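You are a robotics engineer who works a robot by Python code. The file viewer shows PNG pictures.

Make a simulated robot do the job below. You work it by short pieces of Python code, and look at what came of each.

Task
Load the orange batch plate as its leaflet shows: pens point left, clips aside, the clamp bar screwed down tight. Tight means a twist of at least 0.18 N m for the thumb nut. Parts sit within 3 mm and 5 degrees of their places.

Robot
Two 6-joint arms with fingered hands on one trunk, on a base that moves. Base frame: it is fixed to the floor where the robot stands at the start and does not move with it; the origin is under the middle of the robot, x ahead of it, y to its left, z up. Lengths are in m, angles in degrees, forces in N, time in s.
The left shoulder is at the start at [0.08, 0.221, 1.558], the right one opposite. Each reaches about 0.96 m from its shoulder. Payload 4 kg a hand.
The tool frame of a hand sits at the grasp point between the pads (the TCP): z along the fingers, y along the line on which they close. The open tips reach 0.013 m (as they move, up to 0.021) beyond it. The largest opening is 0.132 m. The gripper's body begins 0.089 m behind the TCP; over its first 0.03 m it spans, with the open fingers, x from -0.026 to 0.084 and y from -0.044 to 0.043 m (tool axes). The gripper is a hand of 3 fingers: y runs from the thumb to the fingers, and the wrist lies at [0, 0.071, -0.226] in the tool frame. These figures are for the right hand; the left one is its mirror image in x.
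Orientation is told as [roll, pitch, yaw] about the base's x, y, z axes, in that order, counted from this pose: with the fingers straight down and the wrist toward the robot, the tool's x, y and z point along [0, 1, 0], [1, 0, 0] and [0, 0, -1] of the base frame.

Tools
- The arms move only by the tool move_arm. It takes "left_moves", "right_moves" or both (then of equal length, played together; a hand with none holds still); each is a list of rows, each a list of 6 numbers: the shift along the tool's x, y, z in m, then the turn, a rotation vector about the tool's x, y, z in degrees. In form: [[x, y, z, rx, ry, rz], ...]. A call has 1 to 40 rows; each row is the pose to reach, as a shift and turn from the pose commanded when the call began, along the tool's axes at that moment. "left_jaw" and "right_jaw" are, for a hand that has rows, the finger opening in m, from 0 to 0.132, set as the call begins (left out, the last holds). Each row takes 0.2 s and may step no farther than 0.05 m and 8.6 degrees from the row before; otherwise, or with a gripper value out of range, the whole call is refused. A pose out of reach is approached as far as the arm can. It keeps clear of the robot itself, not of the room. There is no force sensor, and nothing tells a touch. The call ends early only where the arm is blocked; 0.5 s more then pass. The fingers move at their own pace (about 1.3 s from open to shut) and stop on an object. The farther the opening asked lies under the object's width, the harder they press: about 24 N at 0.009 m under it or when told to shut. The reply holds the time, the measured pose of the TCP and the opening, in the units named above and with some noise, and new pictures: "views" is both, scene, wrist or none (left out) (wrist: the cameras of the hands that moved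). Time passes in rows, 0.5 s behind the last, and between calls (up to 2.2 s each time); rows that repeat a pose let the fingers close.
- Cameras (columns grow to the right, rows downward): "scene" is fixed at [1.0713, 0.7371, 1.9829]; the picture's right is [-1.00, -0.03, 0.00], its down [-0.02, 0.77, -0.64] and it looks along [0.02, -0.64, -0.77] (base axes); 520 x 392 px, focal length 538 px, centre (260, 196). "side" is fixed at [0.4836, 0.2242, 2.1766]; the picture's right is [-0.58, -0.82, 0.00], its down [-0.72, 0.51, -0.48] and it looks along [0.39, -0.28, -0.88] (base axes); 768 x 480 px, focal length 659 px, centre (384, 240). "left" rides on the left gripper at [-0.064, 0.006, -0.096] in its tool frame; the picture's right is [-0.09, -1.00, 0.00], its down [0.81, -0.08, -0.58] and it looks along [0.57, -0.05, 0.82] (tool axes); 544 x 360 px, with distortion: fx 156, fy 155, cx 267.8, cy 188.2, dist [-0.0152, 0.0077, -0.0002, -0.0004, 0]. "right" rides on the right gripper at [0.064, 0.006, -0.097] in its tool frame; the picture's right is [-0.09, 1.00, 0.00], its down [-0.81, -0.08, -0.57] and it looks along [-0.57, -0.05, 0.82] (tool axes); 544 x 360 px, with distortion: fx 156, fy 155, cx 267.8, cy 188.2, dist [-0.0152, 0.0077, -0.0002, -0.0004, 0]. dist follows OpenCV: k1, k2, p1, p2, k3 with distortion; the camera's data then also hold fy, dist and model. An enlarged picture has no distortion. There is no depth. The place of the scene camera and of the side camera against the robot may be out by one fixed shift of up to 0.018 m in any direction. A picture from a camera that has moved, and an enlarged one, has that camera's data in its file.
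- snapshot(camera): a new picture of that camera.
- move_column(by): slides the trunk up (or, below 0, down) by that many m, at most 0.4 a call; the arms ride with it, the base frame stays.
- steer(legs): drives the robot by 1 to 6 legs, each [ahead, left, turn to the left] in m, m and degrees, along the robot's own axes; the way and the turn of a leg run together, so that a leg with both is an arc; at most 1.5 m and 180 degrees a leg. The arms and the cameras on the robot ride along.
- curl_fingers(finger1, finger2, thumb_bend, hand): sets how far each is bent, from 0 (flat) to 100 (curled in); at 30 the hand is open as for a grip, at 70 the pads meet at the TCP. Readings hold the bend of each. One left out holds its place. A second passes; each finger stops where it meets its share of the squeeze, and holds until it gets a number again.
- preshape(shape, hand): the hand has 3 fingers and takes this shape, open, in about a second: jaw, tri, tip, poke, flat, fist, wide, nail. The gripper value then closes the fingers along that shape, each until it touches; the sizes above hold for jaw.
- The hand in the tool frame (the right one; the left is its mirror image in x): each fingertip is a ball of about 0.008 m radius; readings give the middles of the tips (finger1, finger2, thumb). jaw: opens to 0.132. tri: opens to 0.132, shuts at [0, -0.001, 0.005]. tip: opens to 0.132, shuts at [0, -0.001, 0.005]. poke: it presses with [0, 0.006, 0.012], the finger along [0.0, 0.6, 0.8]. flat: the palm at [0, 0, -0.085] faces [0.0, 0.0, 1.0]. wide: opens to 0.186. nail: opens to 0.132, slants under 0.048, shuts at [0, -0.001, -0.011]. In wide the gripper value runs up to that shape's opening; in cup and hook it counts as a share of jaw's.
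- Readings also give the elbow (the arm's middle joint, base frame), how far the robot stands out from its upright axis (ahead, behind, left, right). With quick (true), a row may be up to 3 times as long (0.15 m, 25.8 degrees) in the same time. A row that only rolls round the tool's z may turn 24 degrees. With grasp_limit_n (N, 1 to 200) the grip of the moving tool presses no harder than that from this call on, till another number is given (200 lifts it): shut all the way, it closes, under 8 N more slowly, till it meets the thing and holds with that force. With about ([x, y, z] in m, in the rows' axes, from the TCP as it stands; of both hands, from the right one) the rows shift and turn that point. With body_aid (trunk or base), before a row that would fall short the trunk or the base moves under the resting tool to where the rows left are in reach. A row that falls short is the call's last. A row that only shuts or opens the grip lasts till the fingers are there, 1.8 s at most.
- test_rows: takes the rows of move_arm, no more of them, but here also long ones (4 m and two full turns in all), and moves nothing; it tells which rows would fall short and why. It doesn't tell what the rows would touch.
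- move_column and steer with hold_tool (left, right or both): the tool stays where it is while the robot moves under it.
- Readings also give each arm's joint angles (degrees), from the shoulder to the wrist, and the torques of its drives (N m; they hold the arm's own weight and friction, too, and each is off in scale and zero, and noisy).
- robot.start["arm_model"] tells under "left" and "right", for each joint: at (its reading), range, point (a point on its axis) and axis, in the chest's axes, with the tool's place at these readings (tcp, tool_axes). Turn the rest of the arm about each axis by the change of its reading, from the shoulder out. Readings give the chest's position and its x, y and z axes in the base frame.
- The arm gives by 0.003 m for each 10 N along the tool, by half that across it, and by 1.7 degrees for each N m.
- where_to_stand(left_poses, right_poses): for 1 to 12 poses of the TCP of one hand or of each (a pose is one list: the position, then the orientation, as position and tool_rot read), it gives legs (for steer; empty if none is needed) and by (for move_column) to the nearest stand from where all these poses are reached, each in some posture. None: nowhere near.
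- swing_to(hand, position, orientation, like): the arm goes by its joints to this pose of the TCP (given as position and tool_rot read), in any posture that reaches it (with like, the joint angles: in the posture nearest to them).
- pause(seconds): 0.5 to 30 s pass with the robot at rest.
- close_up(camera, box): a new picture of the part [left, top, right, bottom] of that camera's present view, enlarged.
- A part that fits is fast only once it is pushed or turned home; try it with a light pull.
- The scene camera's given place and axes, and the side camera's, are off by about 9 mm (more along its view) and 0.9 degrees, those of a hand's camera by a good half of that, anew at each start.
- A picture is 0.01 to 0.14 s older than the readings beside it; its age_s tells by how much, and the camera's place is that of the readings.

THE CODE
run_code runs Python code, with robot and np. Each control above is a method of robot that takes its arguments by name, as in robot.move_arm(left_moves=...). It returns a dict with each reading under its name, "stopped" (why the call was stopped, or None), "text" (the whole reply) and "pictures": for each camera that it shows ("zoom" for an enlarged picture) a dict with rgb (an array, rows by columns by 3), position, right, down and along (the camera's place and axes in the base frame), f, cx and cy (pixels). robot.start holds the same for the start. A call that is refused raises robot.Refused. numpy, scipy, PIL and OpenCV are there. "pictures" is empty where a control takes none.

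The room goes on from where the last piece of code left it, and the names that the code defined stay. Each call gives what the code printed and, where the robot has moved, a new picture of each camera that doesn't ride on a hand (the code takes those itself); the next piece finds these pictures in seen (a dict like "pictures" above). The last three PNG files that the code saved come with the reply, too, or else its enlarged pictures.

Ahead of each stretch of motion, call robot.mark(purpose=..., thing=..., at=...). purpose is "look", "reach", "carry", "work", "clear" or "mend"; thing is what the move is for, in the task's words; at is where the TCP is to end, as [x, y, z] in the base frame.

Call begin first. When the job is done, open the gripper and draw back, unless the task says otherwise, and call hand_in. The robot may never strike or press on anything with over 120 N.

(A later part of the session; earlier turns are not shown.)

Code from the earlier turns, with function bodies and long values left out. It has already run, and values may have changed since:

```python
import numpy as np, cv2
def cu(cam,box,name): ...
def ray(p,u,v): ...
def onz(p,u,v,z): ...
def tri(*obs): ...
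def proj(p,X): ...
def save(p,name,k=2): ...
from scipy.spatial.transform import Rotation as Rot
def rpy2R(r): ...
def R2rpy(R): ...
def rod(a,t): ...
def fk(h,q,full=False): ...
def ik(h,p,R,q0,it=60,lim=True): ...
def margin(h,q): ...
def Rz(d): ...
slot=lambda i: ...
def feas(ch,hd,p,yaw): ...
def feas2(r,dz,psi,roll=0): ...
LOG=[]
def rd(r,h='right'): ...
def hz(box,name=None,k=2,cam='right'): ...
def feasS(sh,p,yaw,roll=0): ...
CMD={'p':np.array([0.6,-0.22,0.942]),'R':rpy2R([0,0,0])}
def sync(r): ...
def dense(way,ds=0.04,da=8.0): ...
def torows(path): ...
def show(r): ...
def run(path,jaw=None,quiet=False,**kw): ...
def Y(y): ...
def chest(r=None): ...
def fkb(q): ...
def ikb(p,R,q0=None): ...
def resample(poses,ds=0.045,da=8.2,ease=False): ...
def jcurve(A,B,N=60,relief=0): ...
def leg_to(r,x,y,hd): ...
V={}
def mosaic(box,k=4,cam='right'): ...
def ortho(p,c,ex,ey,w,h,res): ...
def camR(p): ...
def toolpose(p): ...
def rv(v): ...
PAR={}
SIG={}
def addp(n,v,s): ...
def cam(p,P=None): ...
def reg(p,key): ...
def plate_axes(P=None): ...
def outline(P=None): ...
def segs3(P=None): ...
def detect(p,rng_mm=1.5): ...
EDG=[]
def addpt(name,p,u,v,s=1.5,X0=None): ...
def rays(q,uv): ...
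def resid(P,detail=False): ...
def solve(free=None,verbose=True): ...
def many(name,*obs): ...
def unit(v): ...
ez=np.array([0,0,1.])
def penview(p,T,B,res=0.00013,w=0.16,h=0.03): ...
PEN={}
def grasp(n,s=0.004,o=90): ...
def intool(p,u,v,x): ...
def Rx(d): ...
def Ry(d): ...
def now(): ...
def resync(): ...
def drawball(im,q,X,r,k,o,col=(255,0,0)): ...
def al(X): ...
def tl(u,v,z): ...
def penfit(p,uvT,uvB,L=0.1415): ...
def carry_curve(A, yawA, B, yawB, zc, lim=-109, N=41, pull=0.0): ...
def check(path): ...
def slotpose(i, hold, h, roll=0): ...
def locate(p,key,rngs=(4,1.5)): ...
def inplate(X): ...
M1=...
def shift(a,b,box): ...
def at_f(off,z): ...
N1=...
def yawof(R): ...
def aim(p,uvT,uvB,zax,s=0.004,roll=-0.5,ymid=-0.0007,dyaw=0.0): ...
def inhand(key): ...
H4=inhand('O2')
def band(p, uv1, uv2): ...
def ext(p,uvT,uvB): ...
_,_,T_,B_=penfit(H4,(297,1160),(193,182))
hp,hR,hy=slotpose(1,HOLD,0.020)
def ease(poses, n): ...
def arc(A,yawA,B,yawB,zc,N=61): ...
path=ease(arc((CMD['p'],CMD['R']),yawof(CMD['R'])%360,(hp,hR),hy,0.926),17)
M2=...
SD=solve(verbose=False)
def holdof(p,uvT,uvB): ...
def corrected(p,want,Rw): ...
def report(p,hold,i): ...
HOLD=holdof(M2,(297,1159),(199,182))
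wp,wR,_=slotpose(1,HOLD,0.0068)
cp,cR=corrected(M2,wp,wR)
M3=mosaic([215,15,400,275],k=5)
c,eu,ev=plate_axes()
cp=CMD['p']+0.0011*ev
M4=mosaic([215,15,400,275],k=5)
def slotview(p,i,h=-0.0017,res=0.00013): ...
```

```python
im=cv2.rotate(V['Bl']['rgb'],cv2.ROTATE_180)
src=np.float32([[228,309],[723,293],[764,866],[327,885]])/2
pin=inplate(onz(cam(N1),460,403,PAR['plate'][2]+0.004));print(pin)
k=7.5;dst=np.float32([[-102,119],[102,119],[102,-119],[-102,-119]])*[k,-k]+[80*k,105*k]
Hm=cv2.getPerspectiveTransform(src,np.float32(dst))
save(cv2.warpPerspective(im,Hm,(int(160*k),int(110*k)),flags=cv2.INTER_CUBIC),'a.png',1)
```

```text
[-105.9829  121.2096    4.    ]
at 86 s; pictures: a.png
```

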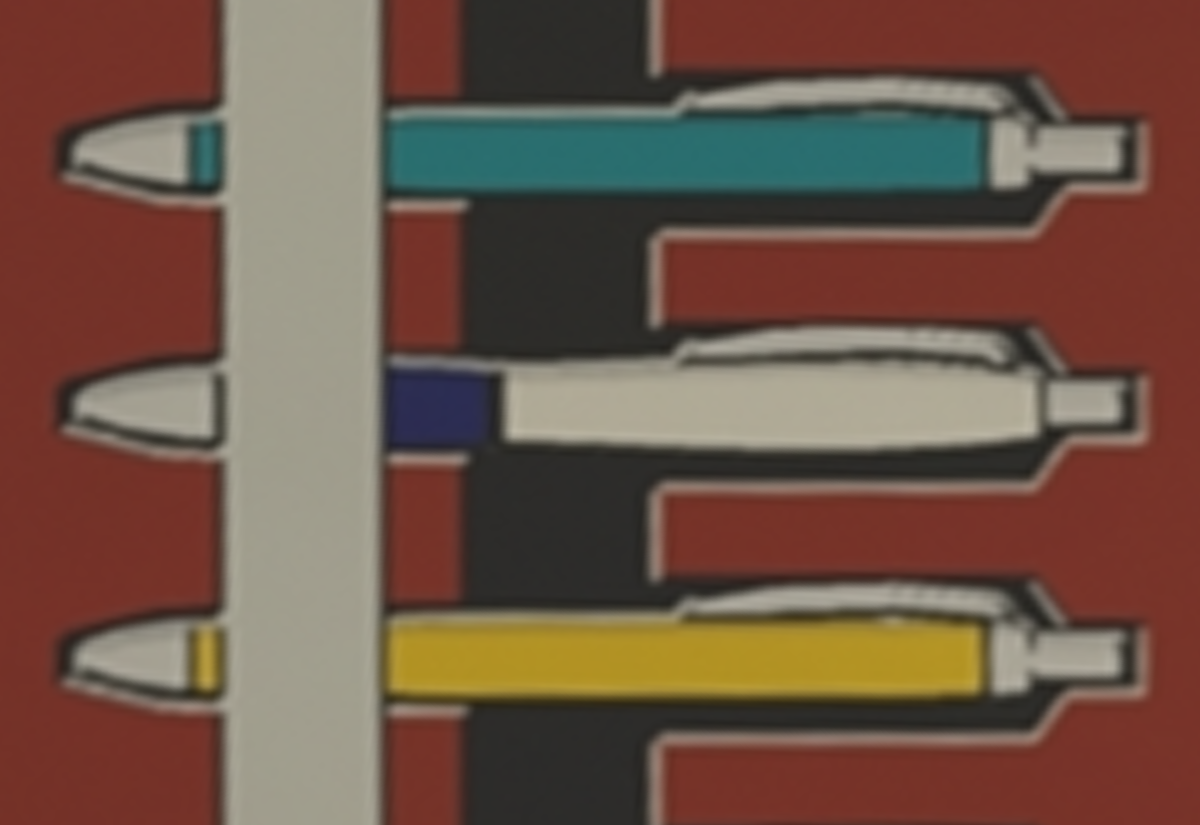

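```python
resync()
def goto(p,R,yaw,zc,jaw=None,n=None,**kw):
    y0=yawof(CMD['R']);y0+=360*np.round((yaw-y0)/360) if kw.pop('near',True) else 0
    cv_=arc((CMD['p'],CMD['R']),y0,(np.array(p),R),yaw,zc)
    if n is None:
        L=sum(np.linalg.norm(a[0]-b[0]) for a,b in zip(cv_[:-1],cv_[1:]));n=int(np.ceil(np.hypot(L/0.042,abs(yaw-y0)/8.2)))+4
    for k in range(8):
        path=ease(cv_,n+k);P_=[(CMD['p'],CMD['R'])]+path
        if max(np.linalg.norm(a[0]-b[0]) for a,b in zip(P_[:-1],P_[1:]))<0.049 and max(np.degrees(Rot.from_matrix(a[1].T@b[1]).magnitude()) for a,b in zip(P_[:-1],P_[1:]))<8.5:break
    assert check(path)
    return run(path,jaw=jaw,**kw)
gp,gy=grasp('w2');gp[2]=0.885
robot.mark(purpose='reach',thing='white pen',at=[float(gp[0]),float(gp[1]),0.861])
r=goto(gp,Y(gy)@Rx(1),gy,0.93,jaw=0.0205,grasp_limit_n=200)
P1=reg(mosaic([190,15,390,260],k=4),'P1');save(P1,'a.png',1)
```

```text
resync mm [ 1.9 -1.5 -0.2] [-0.02 -0.04  0.17]
19 rows; min [  5.   6.   0.  47.  36. -95.  81.   0.] max [ 40.  31.   0.  86.  41. -56. 116.   0.]
every row is in reach
t 90.1 stop None pos [1.0925, -0.1296, 0.8864] rot [0.2, 1.1, -133.0] w 0.0202 
  q [5.6, 5.5, 0.0, 79.8, 40.7, -91.4, 80.7] tau [-0.7, 11.14, -0.31, 7.86, 0.73, -0.16, -0.19] chest [0.8837, 0.3464, 1.5478] 
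  tips [[0.0113, 0.0185, -0.0111], [-0.012, 0.0183, -0.0109], [-0.0009, -0.0186, -0.012]] [69.0, 70.0, 48.0]
  err mm [-1.9941  1.4946  1.4   ] deg [-0.0631 -0.2145 -0.0578]
at 90 s; pictures: scene, side, a.png
```

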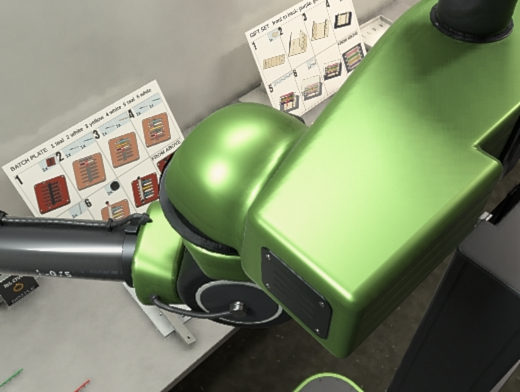

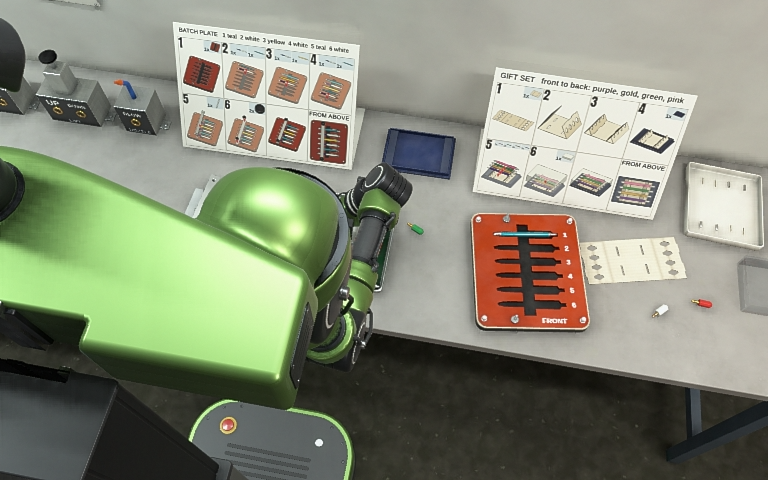

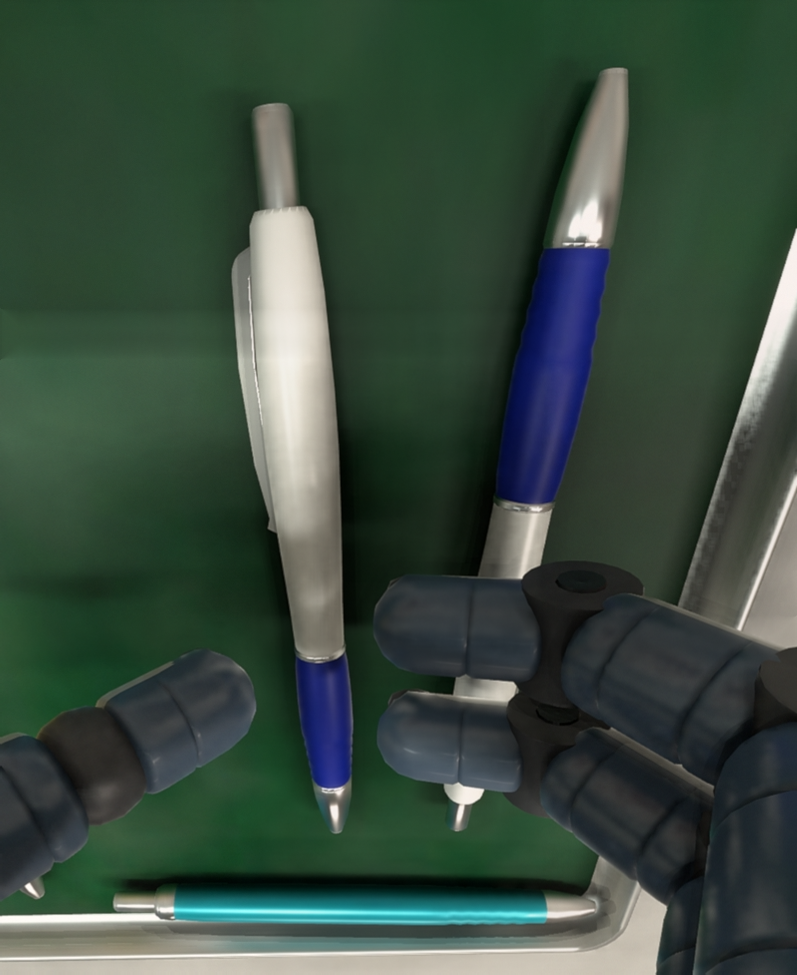

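```python
p=P1;q=cam(p);t,R=q['T']
print('w3',tl(614,70,.872),tl(458,826,.872),'w2',tl(337,829,.872),tl(271,107,.872))
G7,GR,gy=aim(P1,(337,829),(271,107),0.8720,roll=1);yv=Y(gy)[:,1]
def Zz(p,z): return np.r_[p[:2],z]
r=run(dense([(Zz(G7-0.0033*yv,0.877),GR,0.008),(Zz(G7-0.0033*yv,0.8655),GR,0.006),(Zz(G7-0.0145*yv,0.8655),GR,0.004),(Zz(G7-0.0115*yv,0.862),GR,0.005),(Zz(G7-0.011*yv,0.8563),GR,0.003)]))
def pinch(key,thing,to):
    G_=(CMD['p'].copy(),CMD['R'].copy())
    r=run([G_],jaw=0.0,grasp_limit_n=5,quiet=True);Ha=inhand(key+'a');print(r['right_grip_width'],r['right_fingertips'])
    robot.mark(purpose='carry',thing=thing,at=[float(x) for x in to])
    r=run(dense([(G_[0]+[0,0,0.024],G_[1],0.008)]));Hb=inhand(key+'b')
    save(np.hstack([Ha['rgb'],Hb['rgb']]),'b.png',1);return Ha,Hb
def slotxyz(i): 
    c,eu,ev=plate_axes();return c+ev*(3.5-i)*PAR['shape'][0]-0.004*eu-0.003*ez
Ha,Hb=pinch('P2','white pen',slotxyz(2))
```

```text
w3 [76.9562 45.9528 14.7561] [-64.0491  31.9944  14.2588] w2 [-62.7919   0.3548  14.7742] [77.6889  1.034  15.4824]
len 0.1405 shift tool mm [ 3.5  1.1 -0. ] dyaw -0.28
t 92.8 stop None pos [1.1046, -0.1254, 0.8622] rot [0.2, 1.0, -133.3] w 0.0206 
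  q [4.2, 7.4, 0.0, 73.0, 41.1, -86.5, 78.9] tau [0.81, 8.96, -0.14, 5.91, -0.28, 0.13, -0.26] chest [0.882, 0.3498, 1.5479] 
  tips [[0.0113, 0.0185, -0.0111], [-0.012, 0.0183, -0.0109], [0.0008, -0.0199, -0.0135]] [70.0, 70.0, 48.0]
  err mm [0.7601 0.9046 5.9   ] deg [-0.137  -0.1456 -0.0806]
0.0087 [[0.0117, 0.0125, -0.0116], [-0.0123, 0.0106, -0.0108], [0.0007, -0.0131, -0.013]]
t 94.9 stop None pos [1.1025, -0.127, 0.8812] rot [0.1, 1.0, -133.4] w 0.0092 
  q [4.4, 6.4, 0.0, 77.8, 40.8, -89.4, 81.3] tau [0.1, 12.19, -0.38, 8.24, 0.66, -0.34, -0.09] chest [0.8826, 0.3469, 1.5487] 
  tips [[0.0119, 0.0111, -0.0121], [-0.0123, 0.0106, -0.0108], [0.0007, -0.0131, -0.013]] [73.0, 73.0, 54.0]
  err mm [-1.3399 -0.6954  0.9   ] deg [-0.0686 -0.0728 -0.1788]
at 95 s; pictures: scene, side, b.png
```

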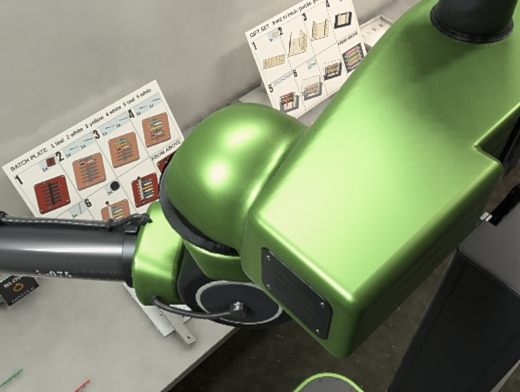

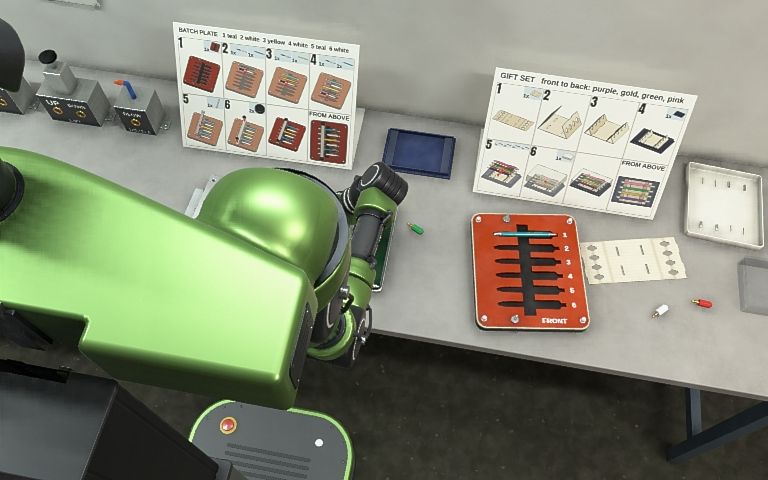

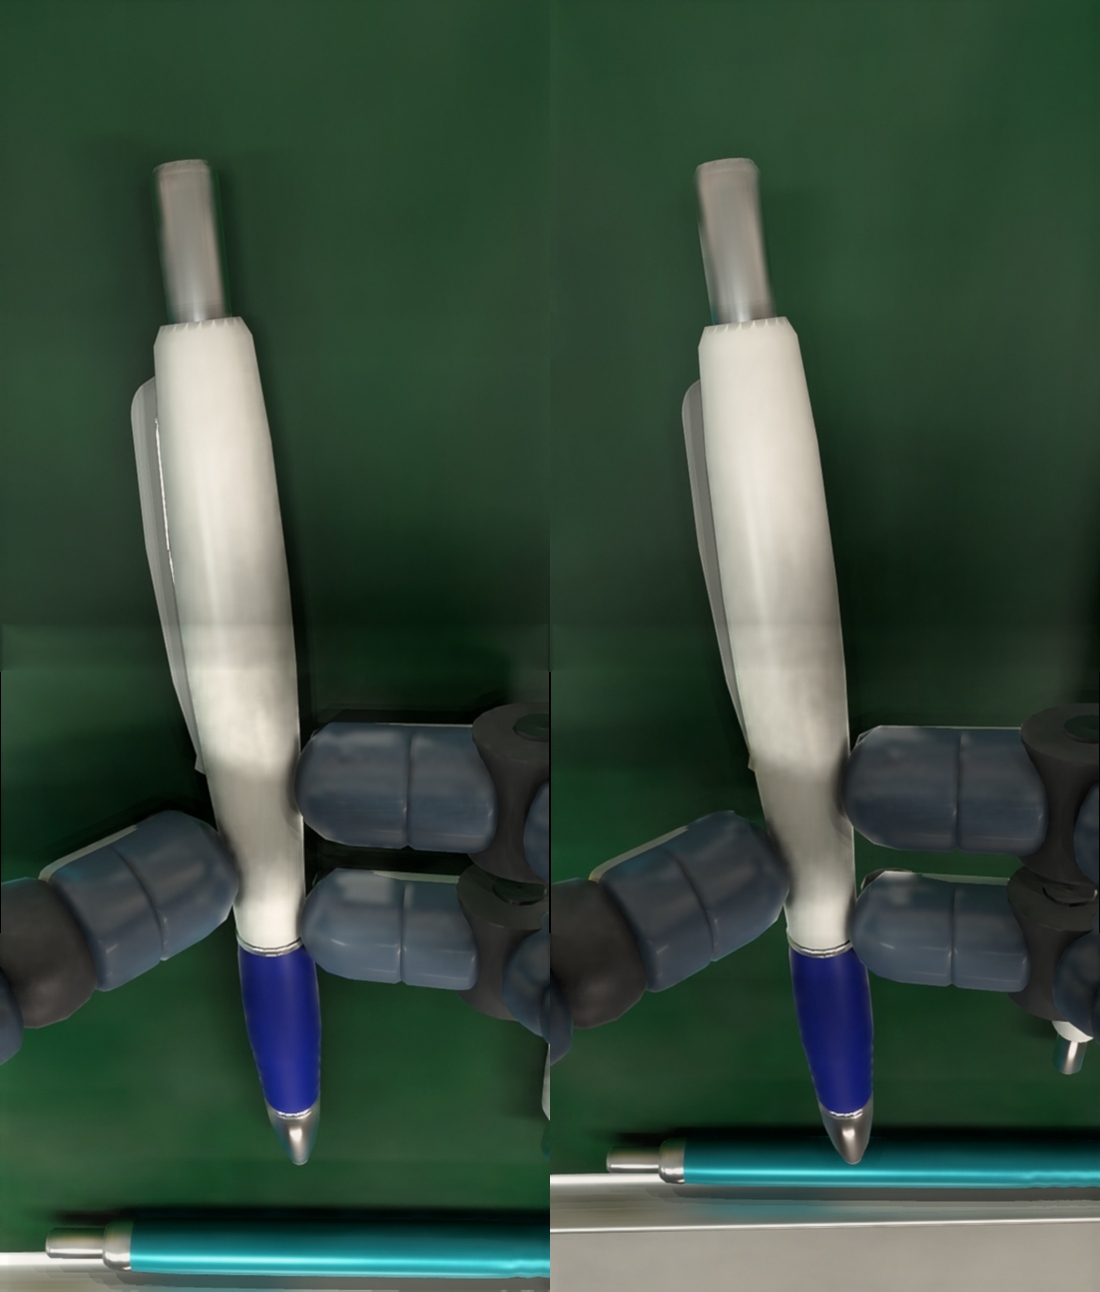

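```python
HOLD=holdof(Hb,(302,1160),(178,165))
def carry(i,hold,h=0.020,zc=0.926,n=None,roll=0):
    hp,hR,hy=slotpose(i,hold,h,roll);r=goto(hp,hR,hy,zc,n=n)
    M=mosaic([215,15,420,275],k=5) if hold[1][0]>0 else mosaic([130,15,420,275],k=5)
    locate(M,'S%d_%d'%(i,len(LOG)));report(M,hold,i);save(M,'a.png',0.8);return M
M=carry(2,HOLD,n=22)
```

```text
hold [-69.4  -0.1 -10. ] [72.1 -1.5 -9.9]
22 rows; min [  4.   6.   0.  51.  36. -93.  82.   0.] max [ 43.  27.   0.  86.  41. -56. 116.   0.]
every row is in reach
t 99.7 stop None pos [0.8519, -0.433, 0.8936] rot [-0.1, 0.3, 143.9] w 0.0096 
  q [43.4, 26.0, 0.0, 52.2, 37.8, -57.2, 112.5] tau [0.05, 17.98, -0.19, 7.93, 0.62, 0.11, -0.19] chest [0.8831, 0.3461, 1.5483] 
  tips [[0.0123, 0.0117, -0.0108], [-0.0123, 0.0106, -0.0108], [0.0007, -0.0131, -0.013]] [73.0, 73.0, 54.0]
  err mm [-2.3798 -0.0556 -0.3071] deg [-0.0961 -0.3013  0.0641]
S2_42 edges 69 rms px 0.63 corr [ 0.2   0.97  0.59 -5.09  2.18  1.19]
tip [-70.1  -1.6  20.2] button [71.4 -1.6 20.7]
at 100 s; pictures: scene, side, a.png
```

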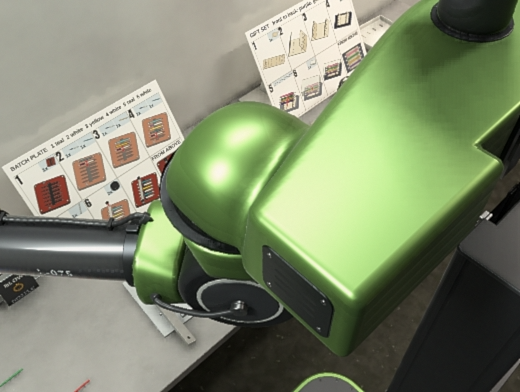

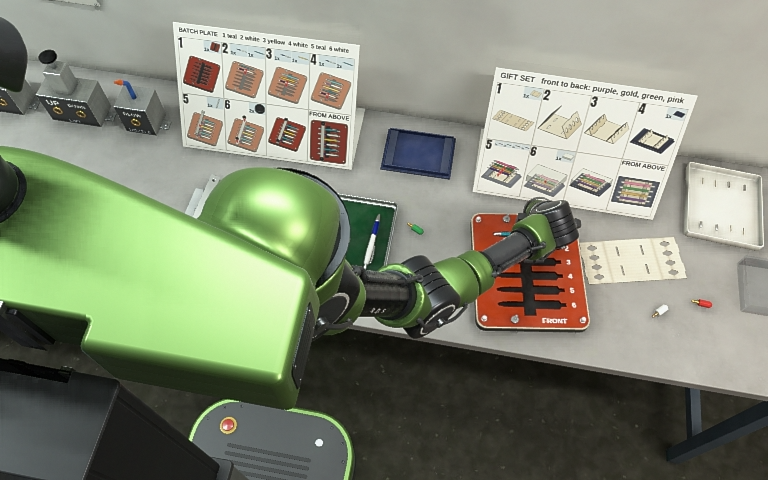

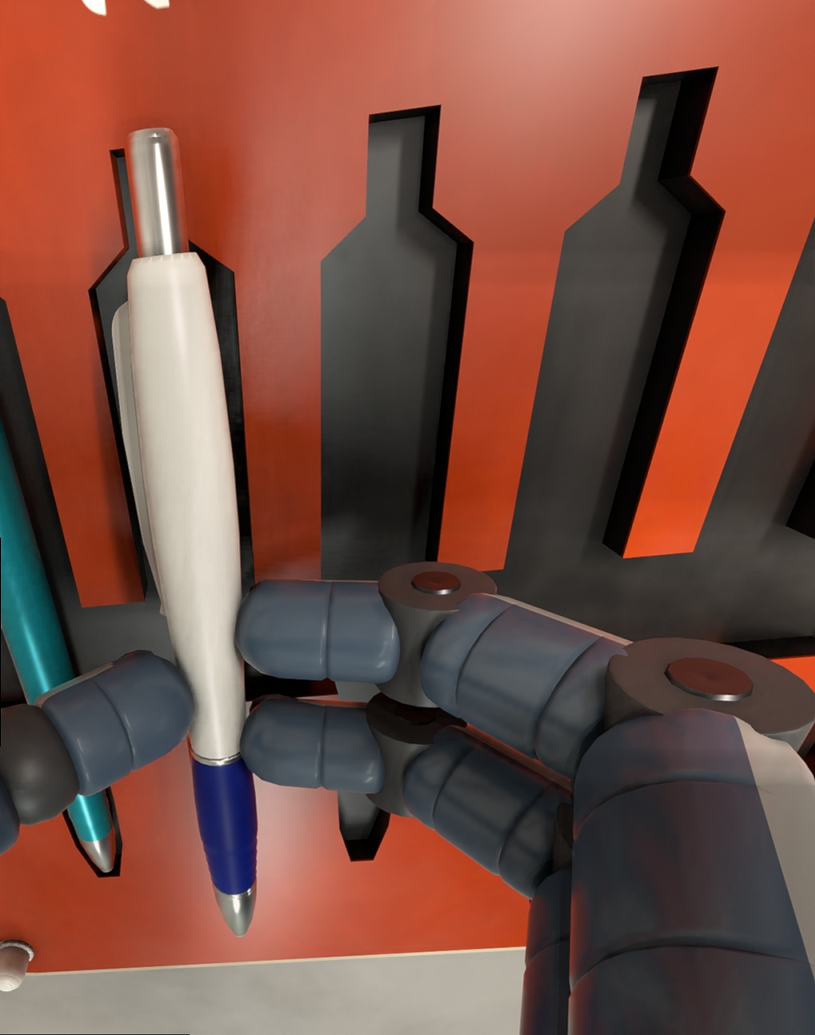

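```python
def lower(M,i,hold,h=0.0068,roll=0):
    wp,wR,_=slotpose(i,hold,h,roll);cp,cR=corrected(M,wp,wR)
    r=run(dense([(cp+[0,0,0.007],cR,0.004),(cp,cR,0.0035)])+[(cp,cR)],quiet=True)
    M=mosaic([215,15,420,275],k=5) if hold[1][0]>0 else mosaic([130,15,420,275],k=5)
    locate(M,'S%d_%d'%(i,len(LOG)));report(M,hold,i);return M
def release(M,i,hold,thing,jaw=0.018,tol=0.0007):
    t,R=cam(M)['T'];m=inplate(t+R@(hold[0]+hold[1])/2)*1e-3;c,eu,ev=plate_axes()
    du,dv=-0.0002-m[0],(3.5-i)*PAR['shape'][0]-0.0003-m[1];cp=CMD['p'].copy()
    if abs(dv)>tol or abs(du)>0.0012:
        cp=cp+0.8*(du*eu+dv*ev);print('trim',du,dv);run([(cp,CMD['R'])],quiet=True)
    r=run([(cp,CMD['R'])],jaw=jaw,quiet=True)
    robot.mark(purpose='clear',thing=thing,at=[float(cp[0]),float(cp[1]),float(cp[2]+0.022)])
    r=run(dense([(cp+[0,0,0.022],CMD['R'],0.011)]),quiet=True)
    M=mosaic([130,15,400,275],k=5);locate(M,'S%d_%d'%(i,len(LOG)));return M
HOLD=holdof(M,(299,1164),(190.6,164));report(M,HOLD,2)
M=lower(M,2,HOLD);save(M,'a.png',0.6)
M=release(M,2,HOLD,'white pen',jaw=0.019);save(np.vstack([slotview(M,1),slotview(M,2,-0.0007)]),'b.png',1)
```

```text
hold [-69.5  -0.7 -10.7] [ 72.   -0.4 -10.3]
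tip [-70.2  -1.   21. ] button [71.3 -2.7 21. ]
corr mm [  1.7  -0.3 -14.2] [0.34 0.15 0.67]
S2_43 edges 68 rms px 0.6 corr [-1.37 -0.34  0.94 -5.86  1.22 -0.46]
tip [-71.8   0.6   7.7] button [69.7  0.2  7.9]
trim 0.0008045966226415739 -0.0007189801994990294
S2_46 edges 98 rms px 0.84 corr [-0.2  -0.25  0.98 -3.08  1.76 -0.16]
at 103 s; pictures: scene, side, a.png, b.png
```

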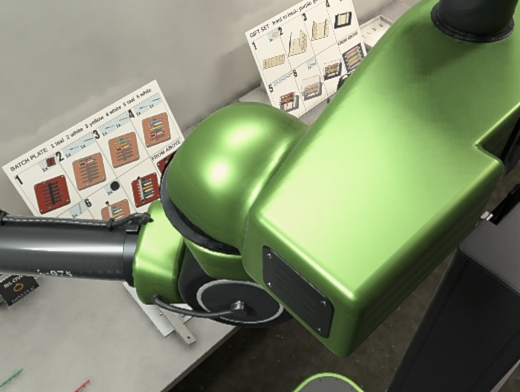

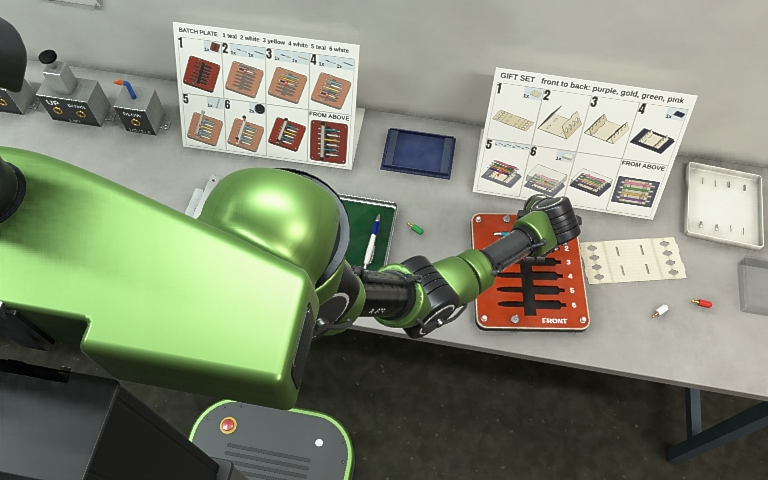

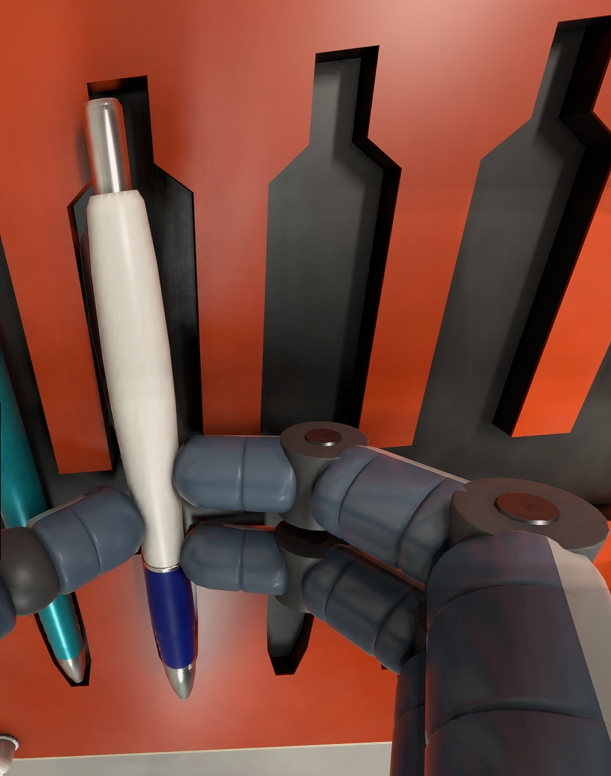

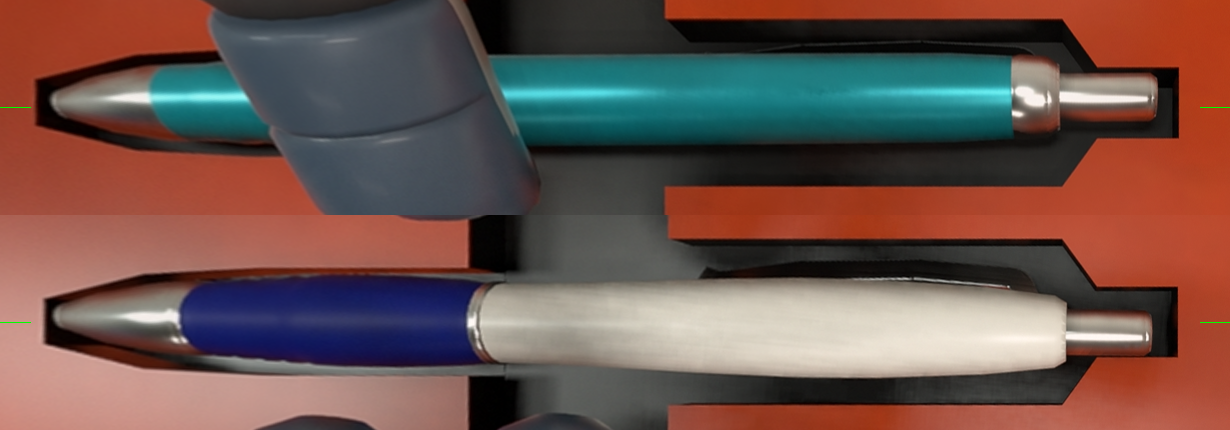

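```python
resync()
ny=np.cross(PEN['y']['d'],ez);PEN['y']=dict(c=PEN['y']['c']+0.0205*ny,d=Rz(142.5)@[1,0,0])
gp,gy=grasp('y');gp[2]=0.885
robot.mark(purpose='reach',thing='yellow pen',at=[float(gp[0]),float(gp[1]),0.861])
r=goto(gp,Y(gy)@Rx(1),gy,0.93,grasp_limit_n=200)
P1=reg(mosaic([190,15,390,260],k=4),'Q1');save(P1,'a.png',1)
```

```text
resync mm [-0.6  1.1 -0.3] [ 0.18 -0.19 -0.19]
21 rows; min [ -9.   1.   0.  55.  36. -90.  88.   0.] max [ 43.  26.   0.  92.  41. -60. 116.   0.]
every row is in reach
t 108.0 stop None pos [1.1438, -0.0449, 0.8839] rot [0.1, 0.8, -127.4] w 0.0188 
  q [-8.4, 3.2, 0.0, 82.2, 40.9, -85.8, 87.3] tau [-0.29, 10.81, -0.29, 7.97, 0.7, -0.08, -0.19] chest [0.8826, 0.3481, 1.5467] 
  tips [[0.0116, 0.0166, -0.0118], [-0.0117, 0.0173, -0.0107], [-0.0007, -0.0178, -0.0117]] [70.0, 70.0, 49.0]
  err mm [-2.9581 -2.7585 -1.1   ] deg [-0.2196  0.0422  0.0984]
at 108 s; pictures: scene, side, a.png
```

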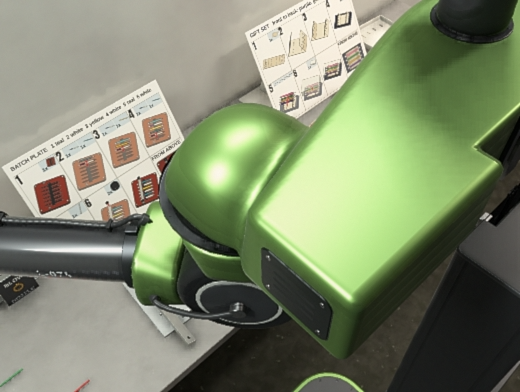

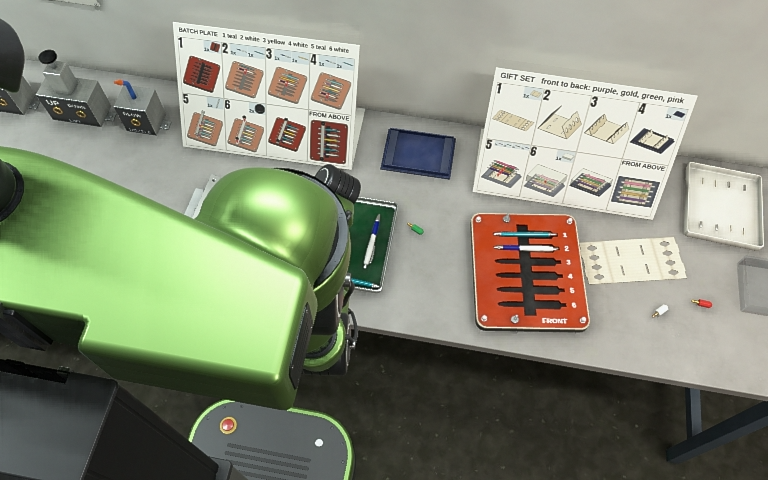

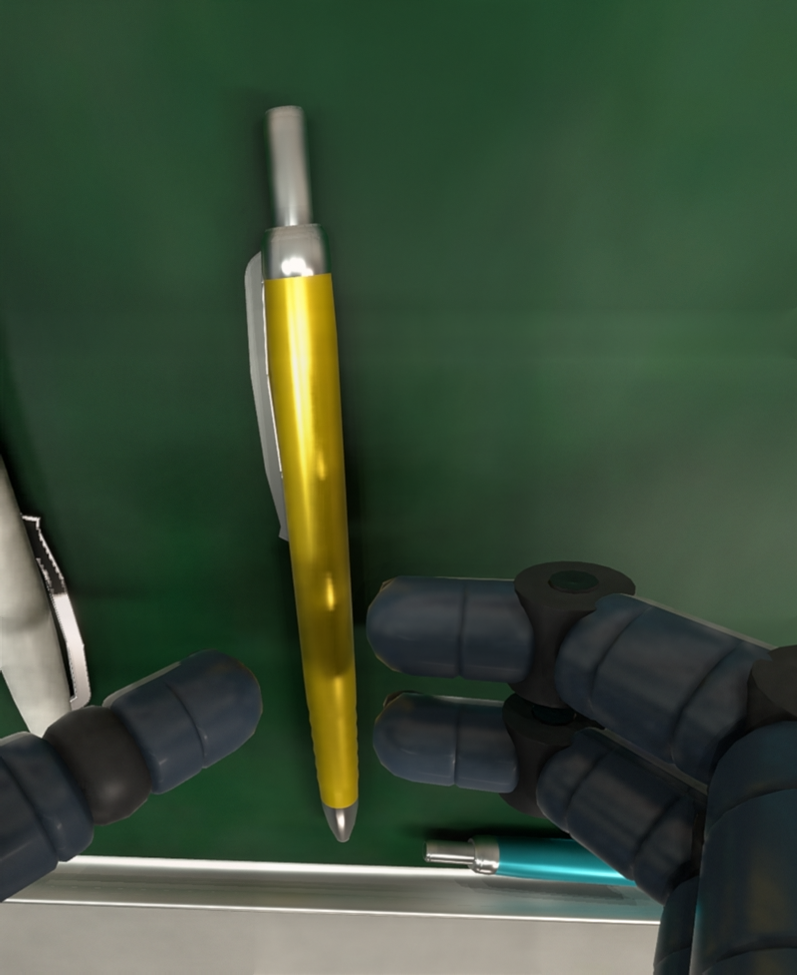

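```python
def approach(p,uvT,uvB,virt,s=0.004,roll=1):
    T,B,Tt,Bt_=penfit(p,uvT,uvB);zax=T[2];t,R=cam(p)['T'];print('axis z',zax,'tcp z',t[2])
    G_,GR,gy=aim(p,uvT,uvB,zax,s=s,roll=roll);G_[2]=CMD['p'][2]-((t[2]-zax)-virt)
    return G_,GR,gy
G7,GR,gy=approach(P1,(343,837),(285,110),-0.0136);print(G7)
r=run(dense([(G7+[0,0,0.019],GR,0.008),(G7+[0,0,0.007],GR,0.006),(G7,GR,0.0025)]))
Ha,Hb=pinch('Q2','yellow pen',slotxyz(3))
```

```text
axis z 0.870899924122593 tcp z 0.8845370090380726
len 0.1415 shift tool mm [ 2.2  2.8 -0. ] dyaw -0.45
[ 1.1468 -0.0457  0.8578]
t 110.0 stop None pos [1.1457, -0.0467, 0.8612] rot [0.2, 1.0, -127.3] w 0.0195 
  q [-7.9, 4.6, 0.0, 76.4, 41.5, -82.9, 83.9] tau [0.65, 8.21, -0.16, 4.84, -0.52, 0.46, -0.41] chest [0.8826, 0.3488, 1.5476] 
  tips [[0.0116, 0.0166, -0.0118], [-0.0117, 0.0173, -0.0107], [0.0003, -0.0168, -0.013]] [70.0, 70.0, 49.0]
  err mm [-1.1313 -0.9529  3.4371] deg [-0.1221 -0.1584  0.6514]
0.0104 [[0.0119, 0.0111, -0.0111], [-0.0113, 0.011, -0.0105], [-0.0005, -0.014, -0.0132]]
t 112.2 stop None pos [1.1449, -0.0466, 0.8793] rot [0.1, 0.8, -127.5] w 0.0041 
  q [-8.1, 3.6, 0.0, 80.9, 41.0, -85.4, 86.5] tau [-0.17, 11.29, -0.32, 8.34, 0.69, -0.25, -0.16] chest [0.8834, 0.3484, 1.5479] 
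  tips [[0.0116, 0.0089, -0.0111], [-0.0115, 0.0089, -0.011], [-0.0006, -0.0111, -0.0121]] [74.0, 74.0, 56.0]
  err mm [-1.9313 -0.8529 -2.4629] deg [-0.2194  0.0433  0.4533]
at 112 s; pictures: scene, side, b.png
```

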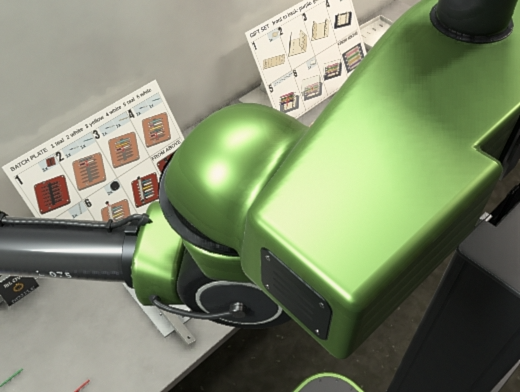

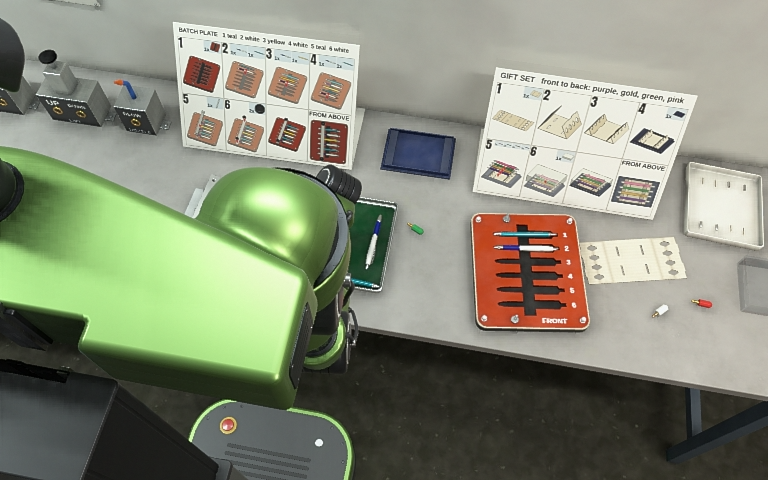

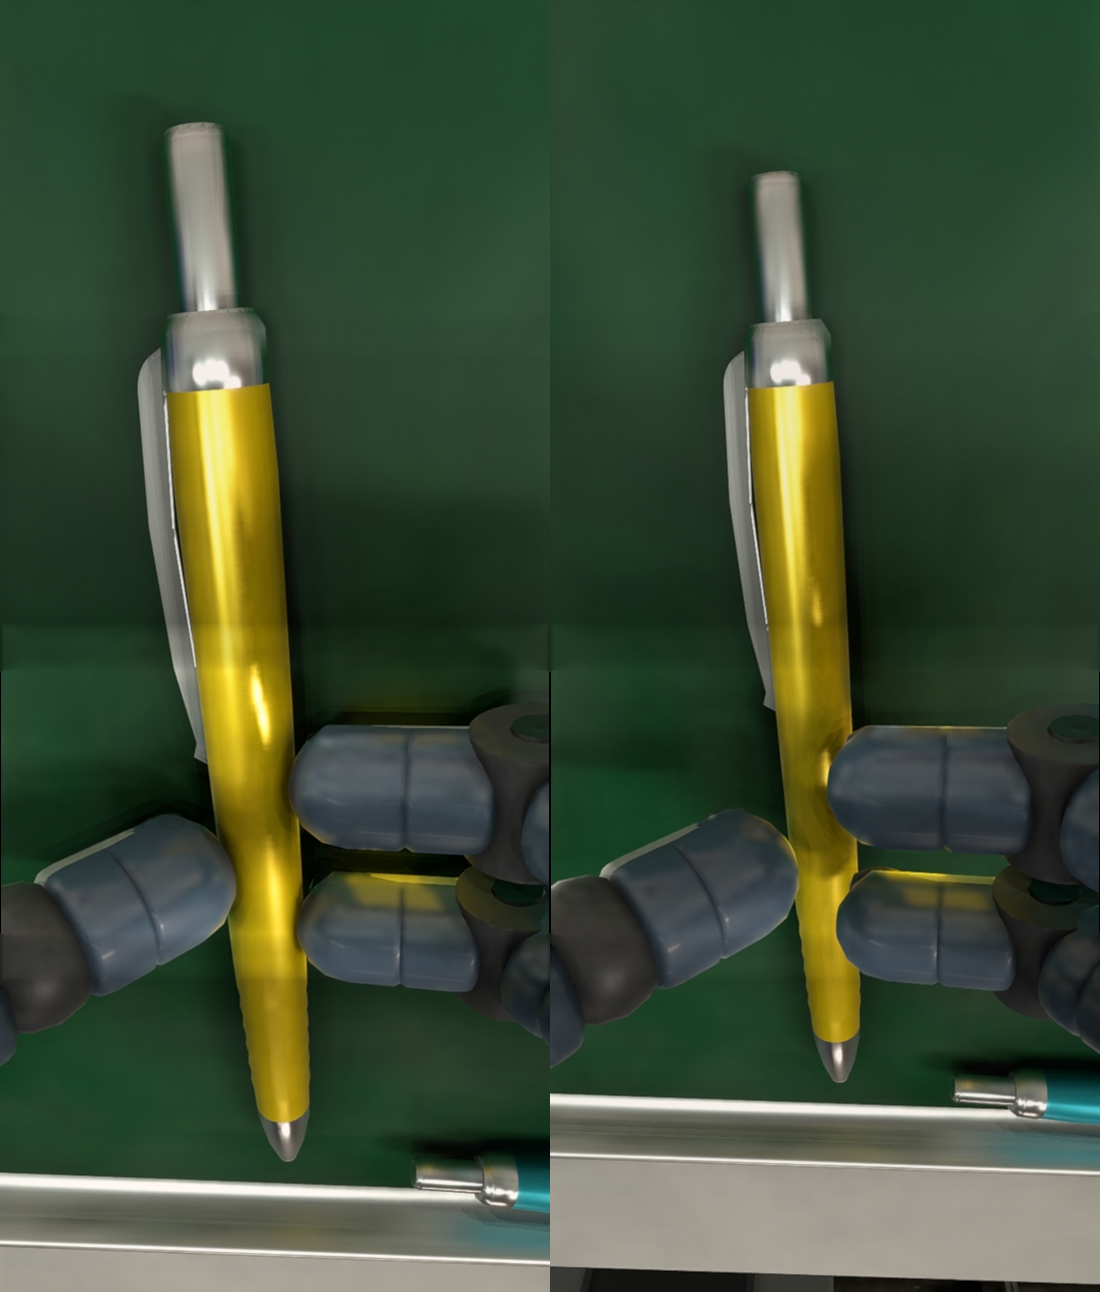

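```python
robot.mark(purpose='mend',thing='yellow pen',at=[float(x) for x in G7])
G8,GR,gy=approach(Hb,(289,1078),(225,176),-0.0126);print(G8)
r=run([(G8+[0,0,0.021],GR)],jaw=0.017,quiet=True)
r=run(dense([(G8+[0,0,0.006],GR,0.0075),(G8,GR,0.002)]))
def pinch(key,thing,to,lim=6):
    G_=(CMD['p'].copy(),CMD['R'].copy())
    r=run([G_]*7,jaw=0.0,grasp_limit_n=lim,quiet=True);Ha=inhand(key+'a');print(r['right_grip_width'],r['right_fingertips'],r['right_joint torques'])
    robot.mark(purpose='carry',thing=thing,at=[float(x) for x in to])
    r=run([(G_[0]+[0,0,h*1e-3],G_[1]) for h in (1,2,3.2,4.6,7,11,17,22)]);Hb=inhand(key+'b')
    save(np.hstack([Ha['rgb'],Hb['rgb']]),'b.png',0.8);return Ha,Hb
Ha,Hb=pinch('Q3','yellow pen',slotxyz(3))
```

```text
axis z 0.8713615590911614 tcp z 0.8797696041957515
len 0.1415 shift tool mm [-1.4  0.4 -0. ] dyaw -1.57
[ 1.1454 -0.0452  0.8608]
t 114.4 stop None pos [1.1452, -0.0439, 0.8616] rot [0.1, 0.8, -129.0] w 0.0178 
  q [-8.2, 3.9, 0.0, 77.4, 41.4, -81.8, 85.7] tau [0.46, 8.72, 0.03, 5.63, 0.1, -0.27, -0.14] chest [0.8825, 0.3481, 1.5477] 
  tips [[0.0117, 0.0153, -0.0112], [-0.0123, 0.0165, -0.0115], [-0.0007, -0.0172, -0.0131]] [71.0, 71.0, 50.0]
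  err mm [-0.2459  1.33    0.8451] deg [-0.2181  0.0492  0.525 ]
0.0093 [[0.0123, 0.0109, -0.0103], [-0.0121, 0.0113, -0.0103], [0.0008, -0.0125, -0.0128]] [0.16, 8.72, -0.2, 6.59, 0.07, -0.19, -0.11]
t 118.1 stop None pos [1.1428, -0.0439, 0.8812] rot [0.1, 0.7, -129.1] w 0.0088 
  q [-8.3, 2.9, 0.0, 82.0, 41.0, -84.6, 88.2] tau [-0.57, 10.06, -0.18, 8.48, 0.64, -0.23, -0.11] chest [0.8836, 0.3482, 1.5483] 
  tips [[0.0123, 0.0109, -0.0103], [-0.0121, 0.0113, -0.0103], [0.0008, -0.0125, -0.0128]] [73.0, 73.0, 54.0]
  err mm [-2.6459  1.33   -1.5549] deg [-0.2955  0.1127  0.4251]
at 118 s; pictures: scene, side, b.png
```

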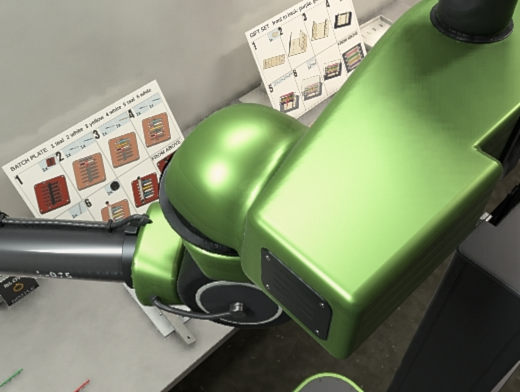

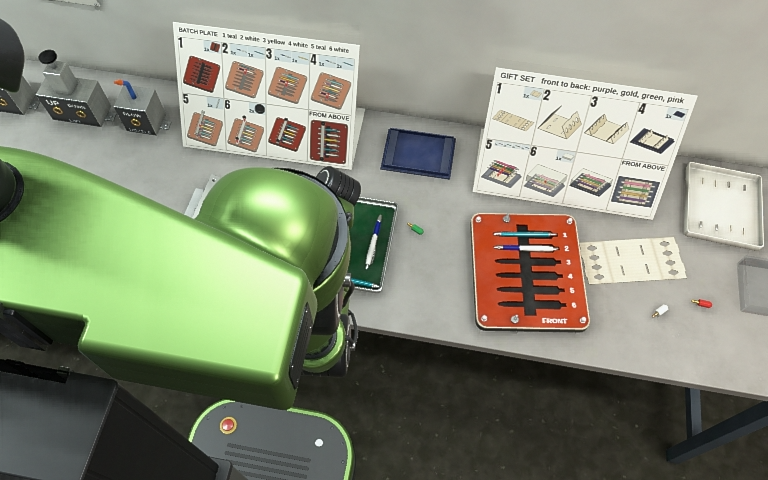

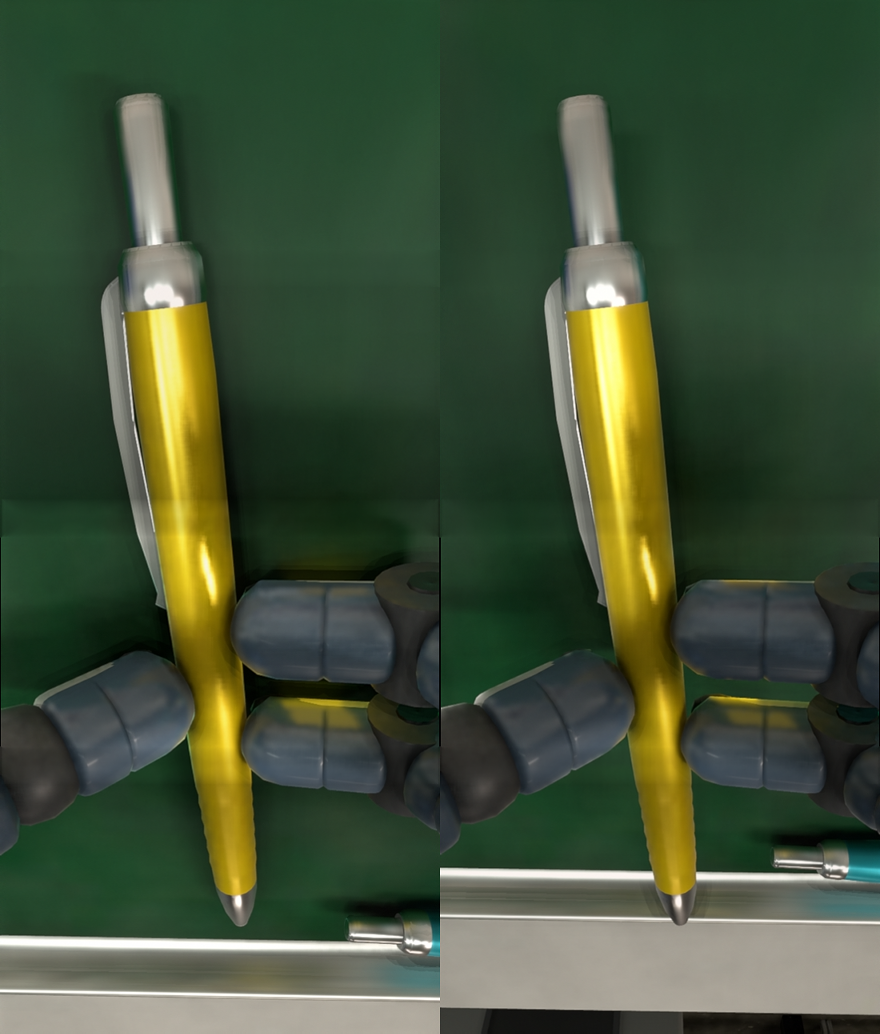

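```python
HOLD=holdof(Hb,(241/.8,921/.8),(142/.8,99/.8))
M=carry(3,HOLD,n=25)
```

```text
hold [-66.9  -0.1  -9.8] [ 74.6  -1.1 -10. ]
25 rows; min [ -8.   0.   0.  58.  36. -89.  89.   0.] max [ 46.  22.   0.  92.  41. -60. 115.   0.]
every row is in reach
t 123.5 stop None pos [0.8275, -0.4127, 0.8962] rot [0.1, -0.1, 144.2] w 0.0 
  q [45.9, 21.6, 0.0, 59.4, 37.1, -61.2, 112.0] tau [-0.01, 17.03, -0.22, 7.85, 0.6, 0.13, -0.19] chest [0.8823, 0.3459, 1.5478] 
  tips [[0.0112, 0.0046, -0.0123], [-0.0118, 0.0042, -0.0119], [0.0004, -0.005, -0.0137]] [76.0, 76.0, 61.0]
  err mm [-0.805  -1.4339  2.2433] deg [-0.0223  0.1396  0.2286]
S3_55 edges 79 rms px 0.54 corr [-1.19 -0.72  0.68 -4.    1.44  0.88]
tip [-70.9   0.1  21.5] button [70.6  0.7 22.5]
at 124 s; pictures: scene, side, a.png
```

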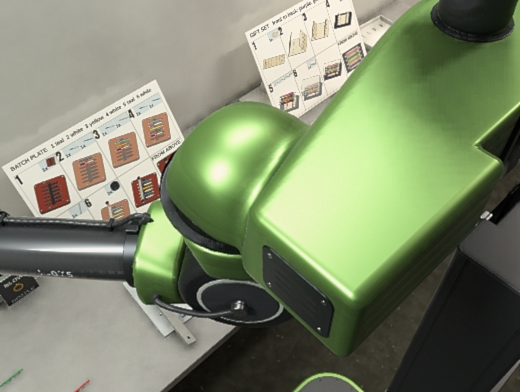

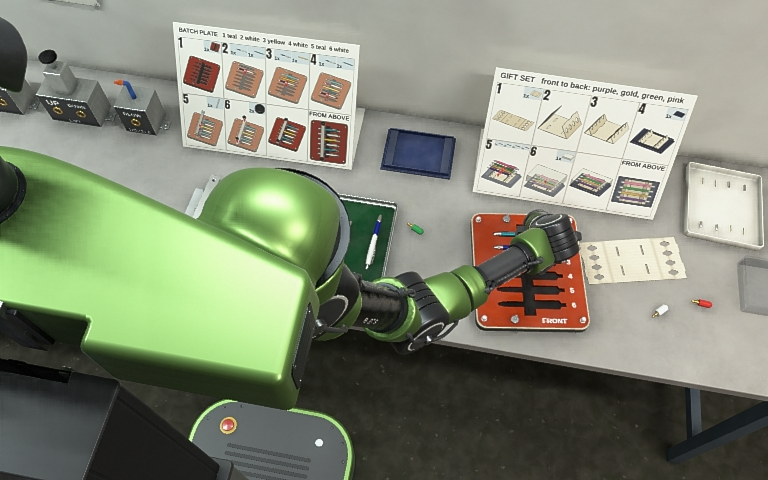

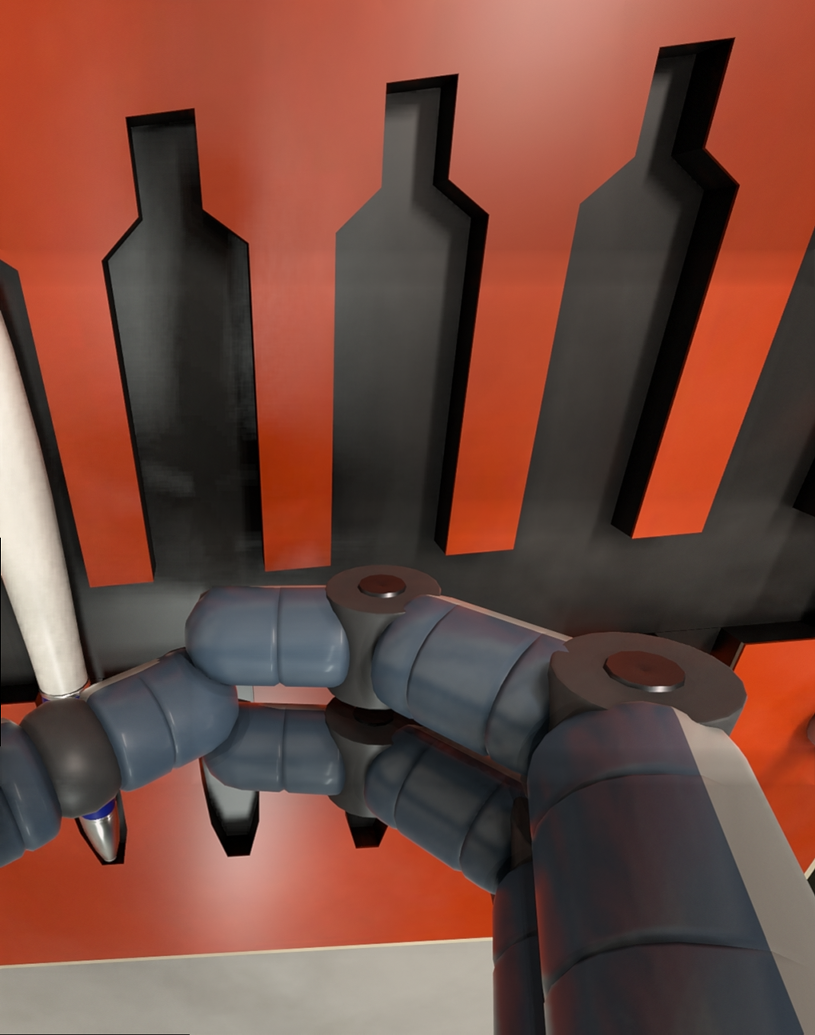

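```python
p=robot.snapshot(camera='right')['pictures']['right'];save(p,'a.png',1.5)
W1=mosaic([200,250,340,345],k=5);W1['key']=M['key'];W1['tool']=M['tool'];save(W1,'b.png',1.3)
p=robot.snapshot(camera='left')['pictures']['left'];save(p,'c.png',1.5)
```

```text
at 124 s; pictures: a.png, b.png, c.png
```

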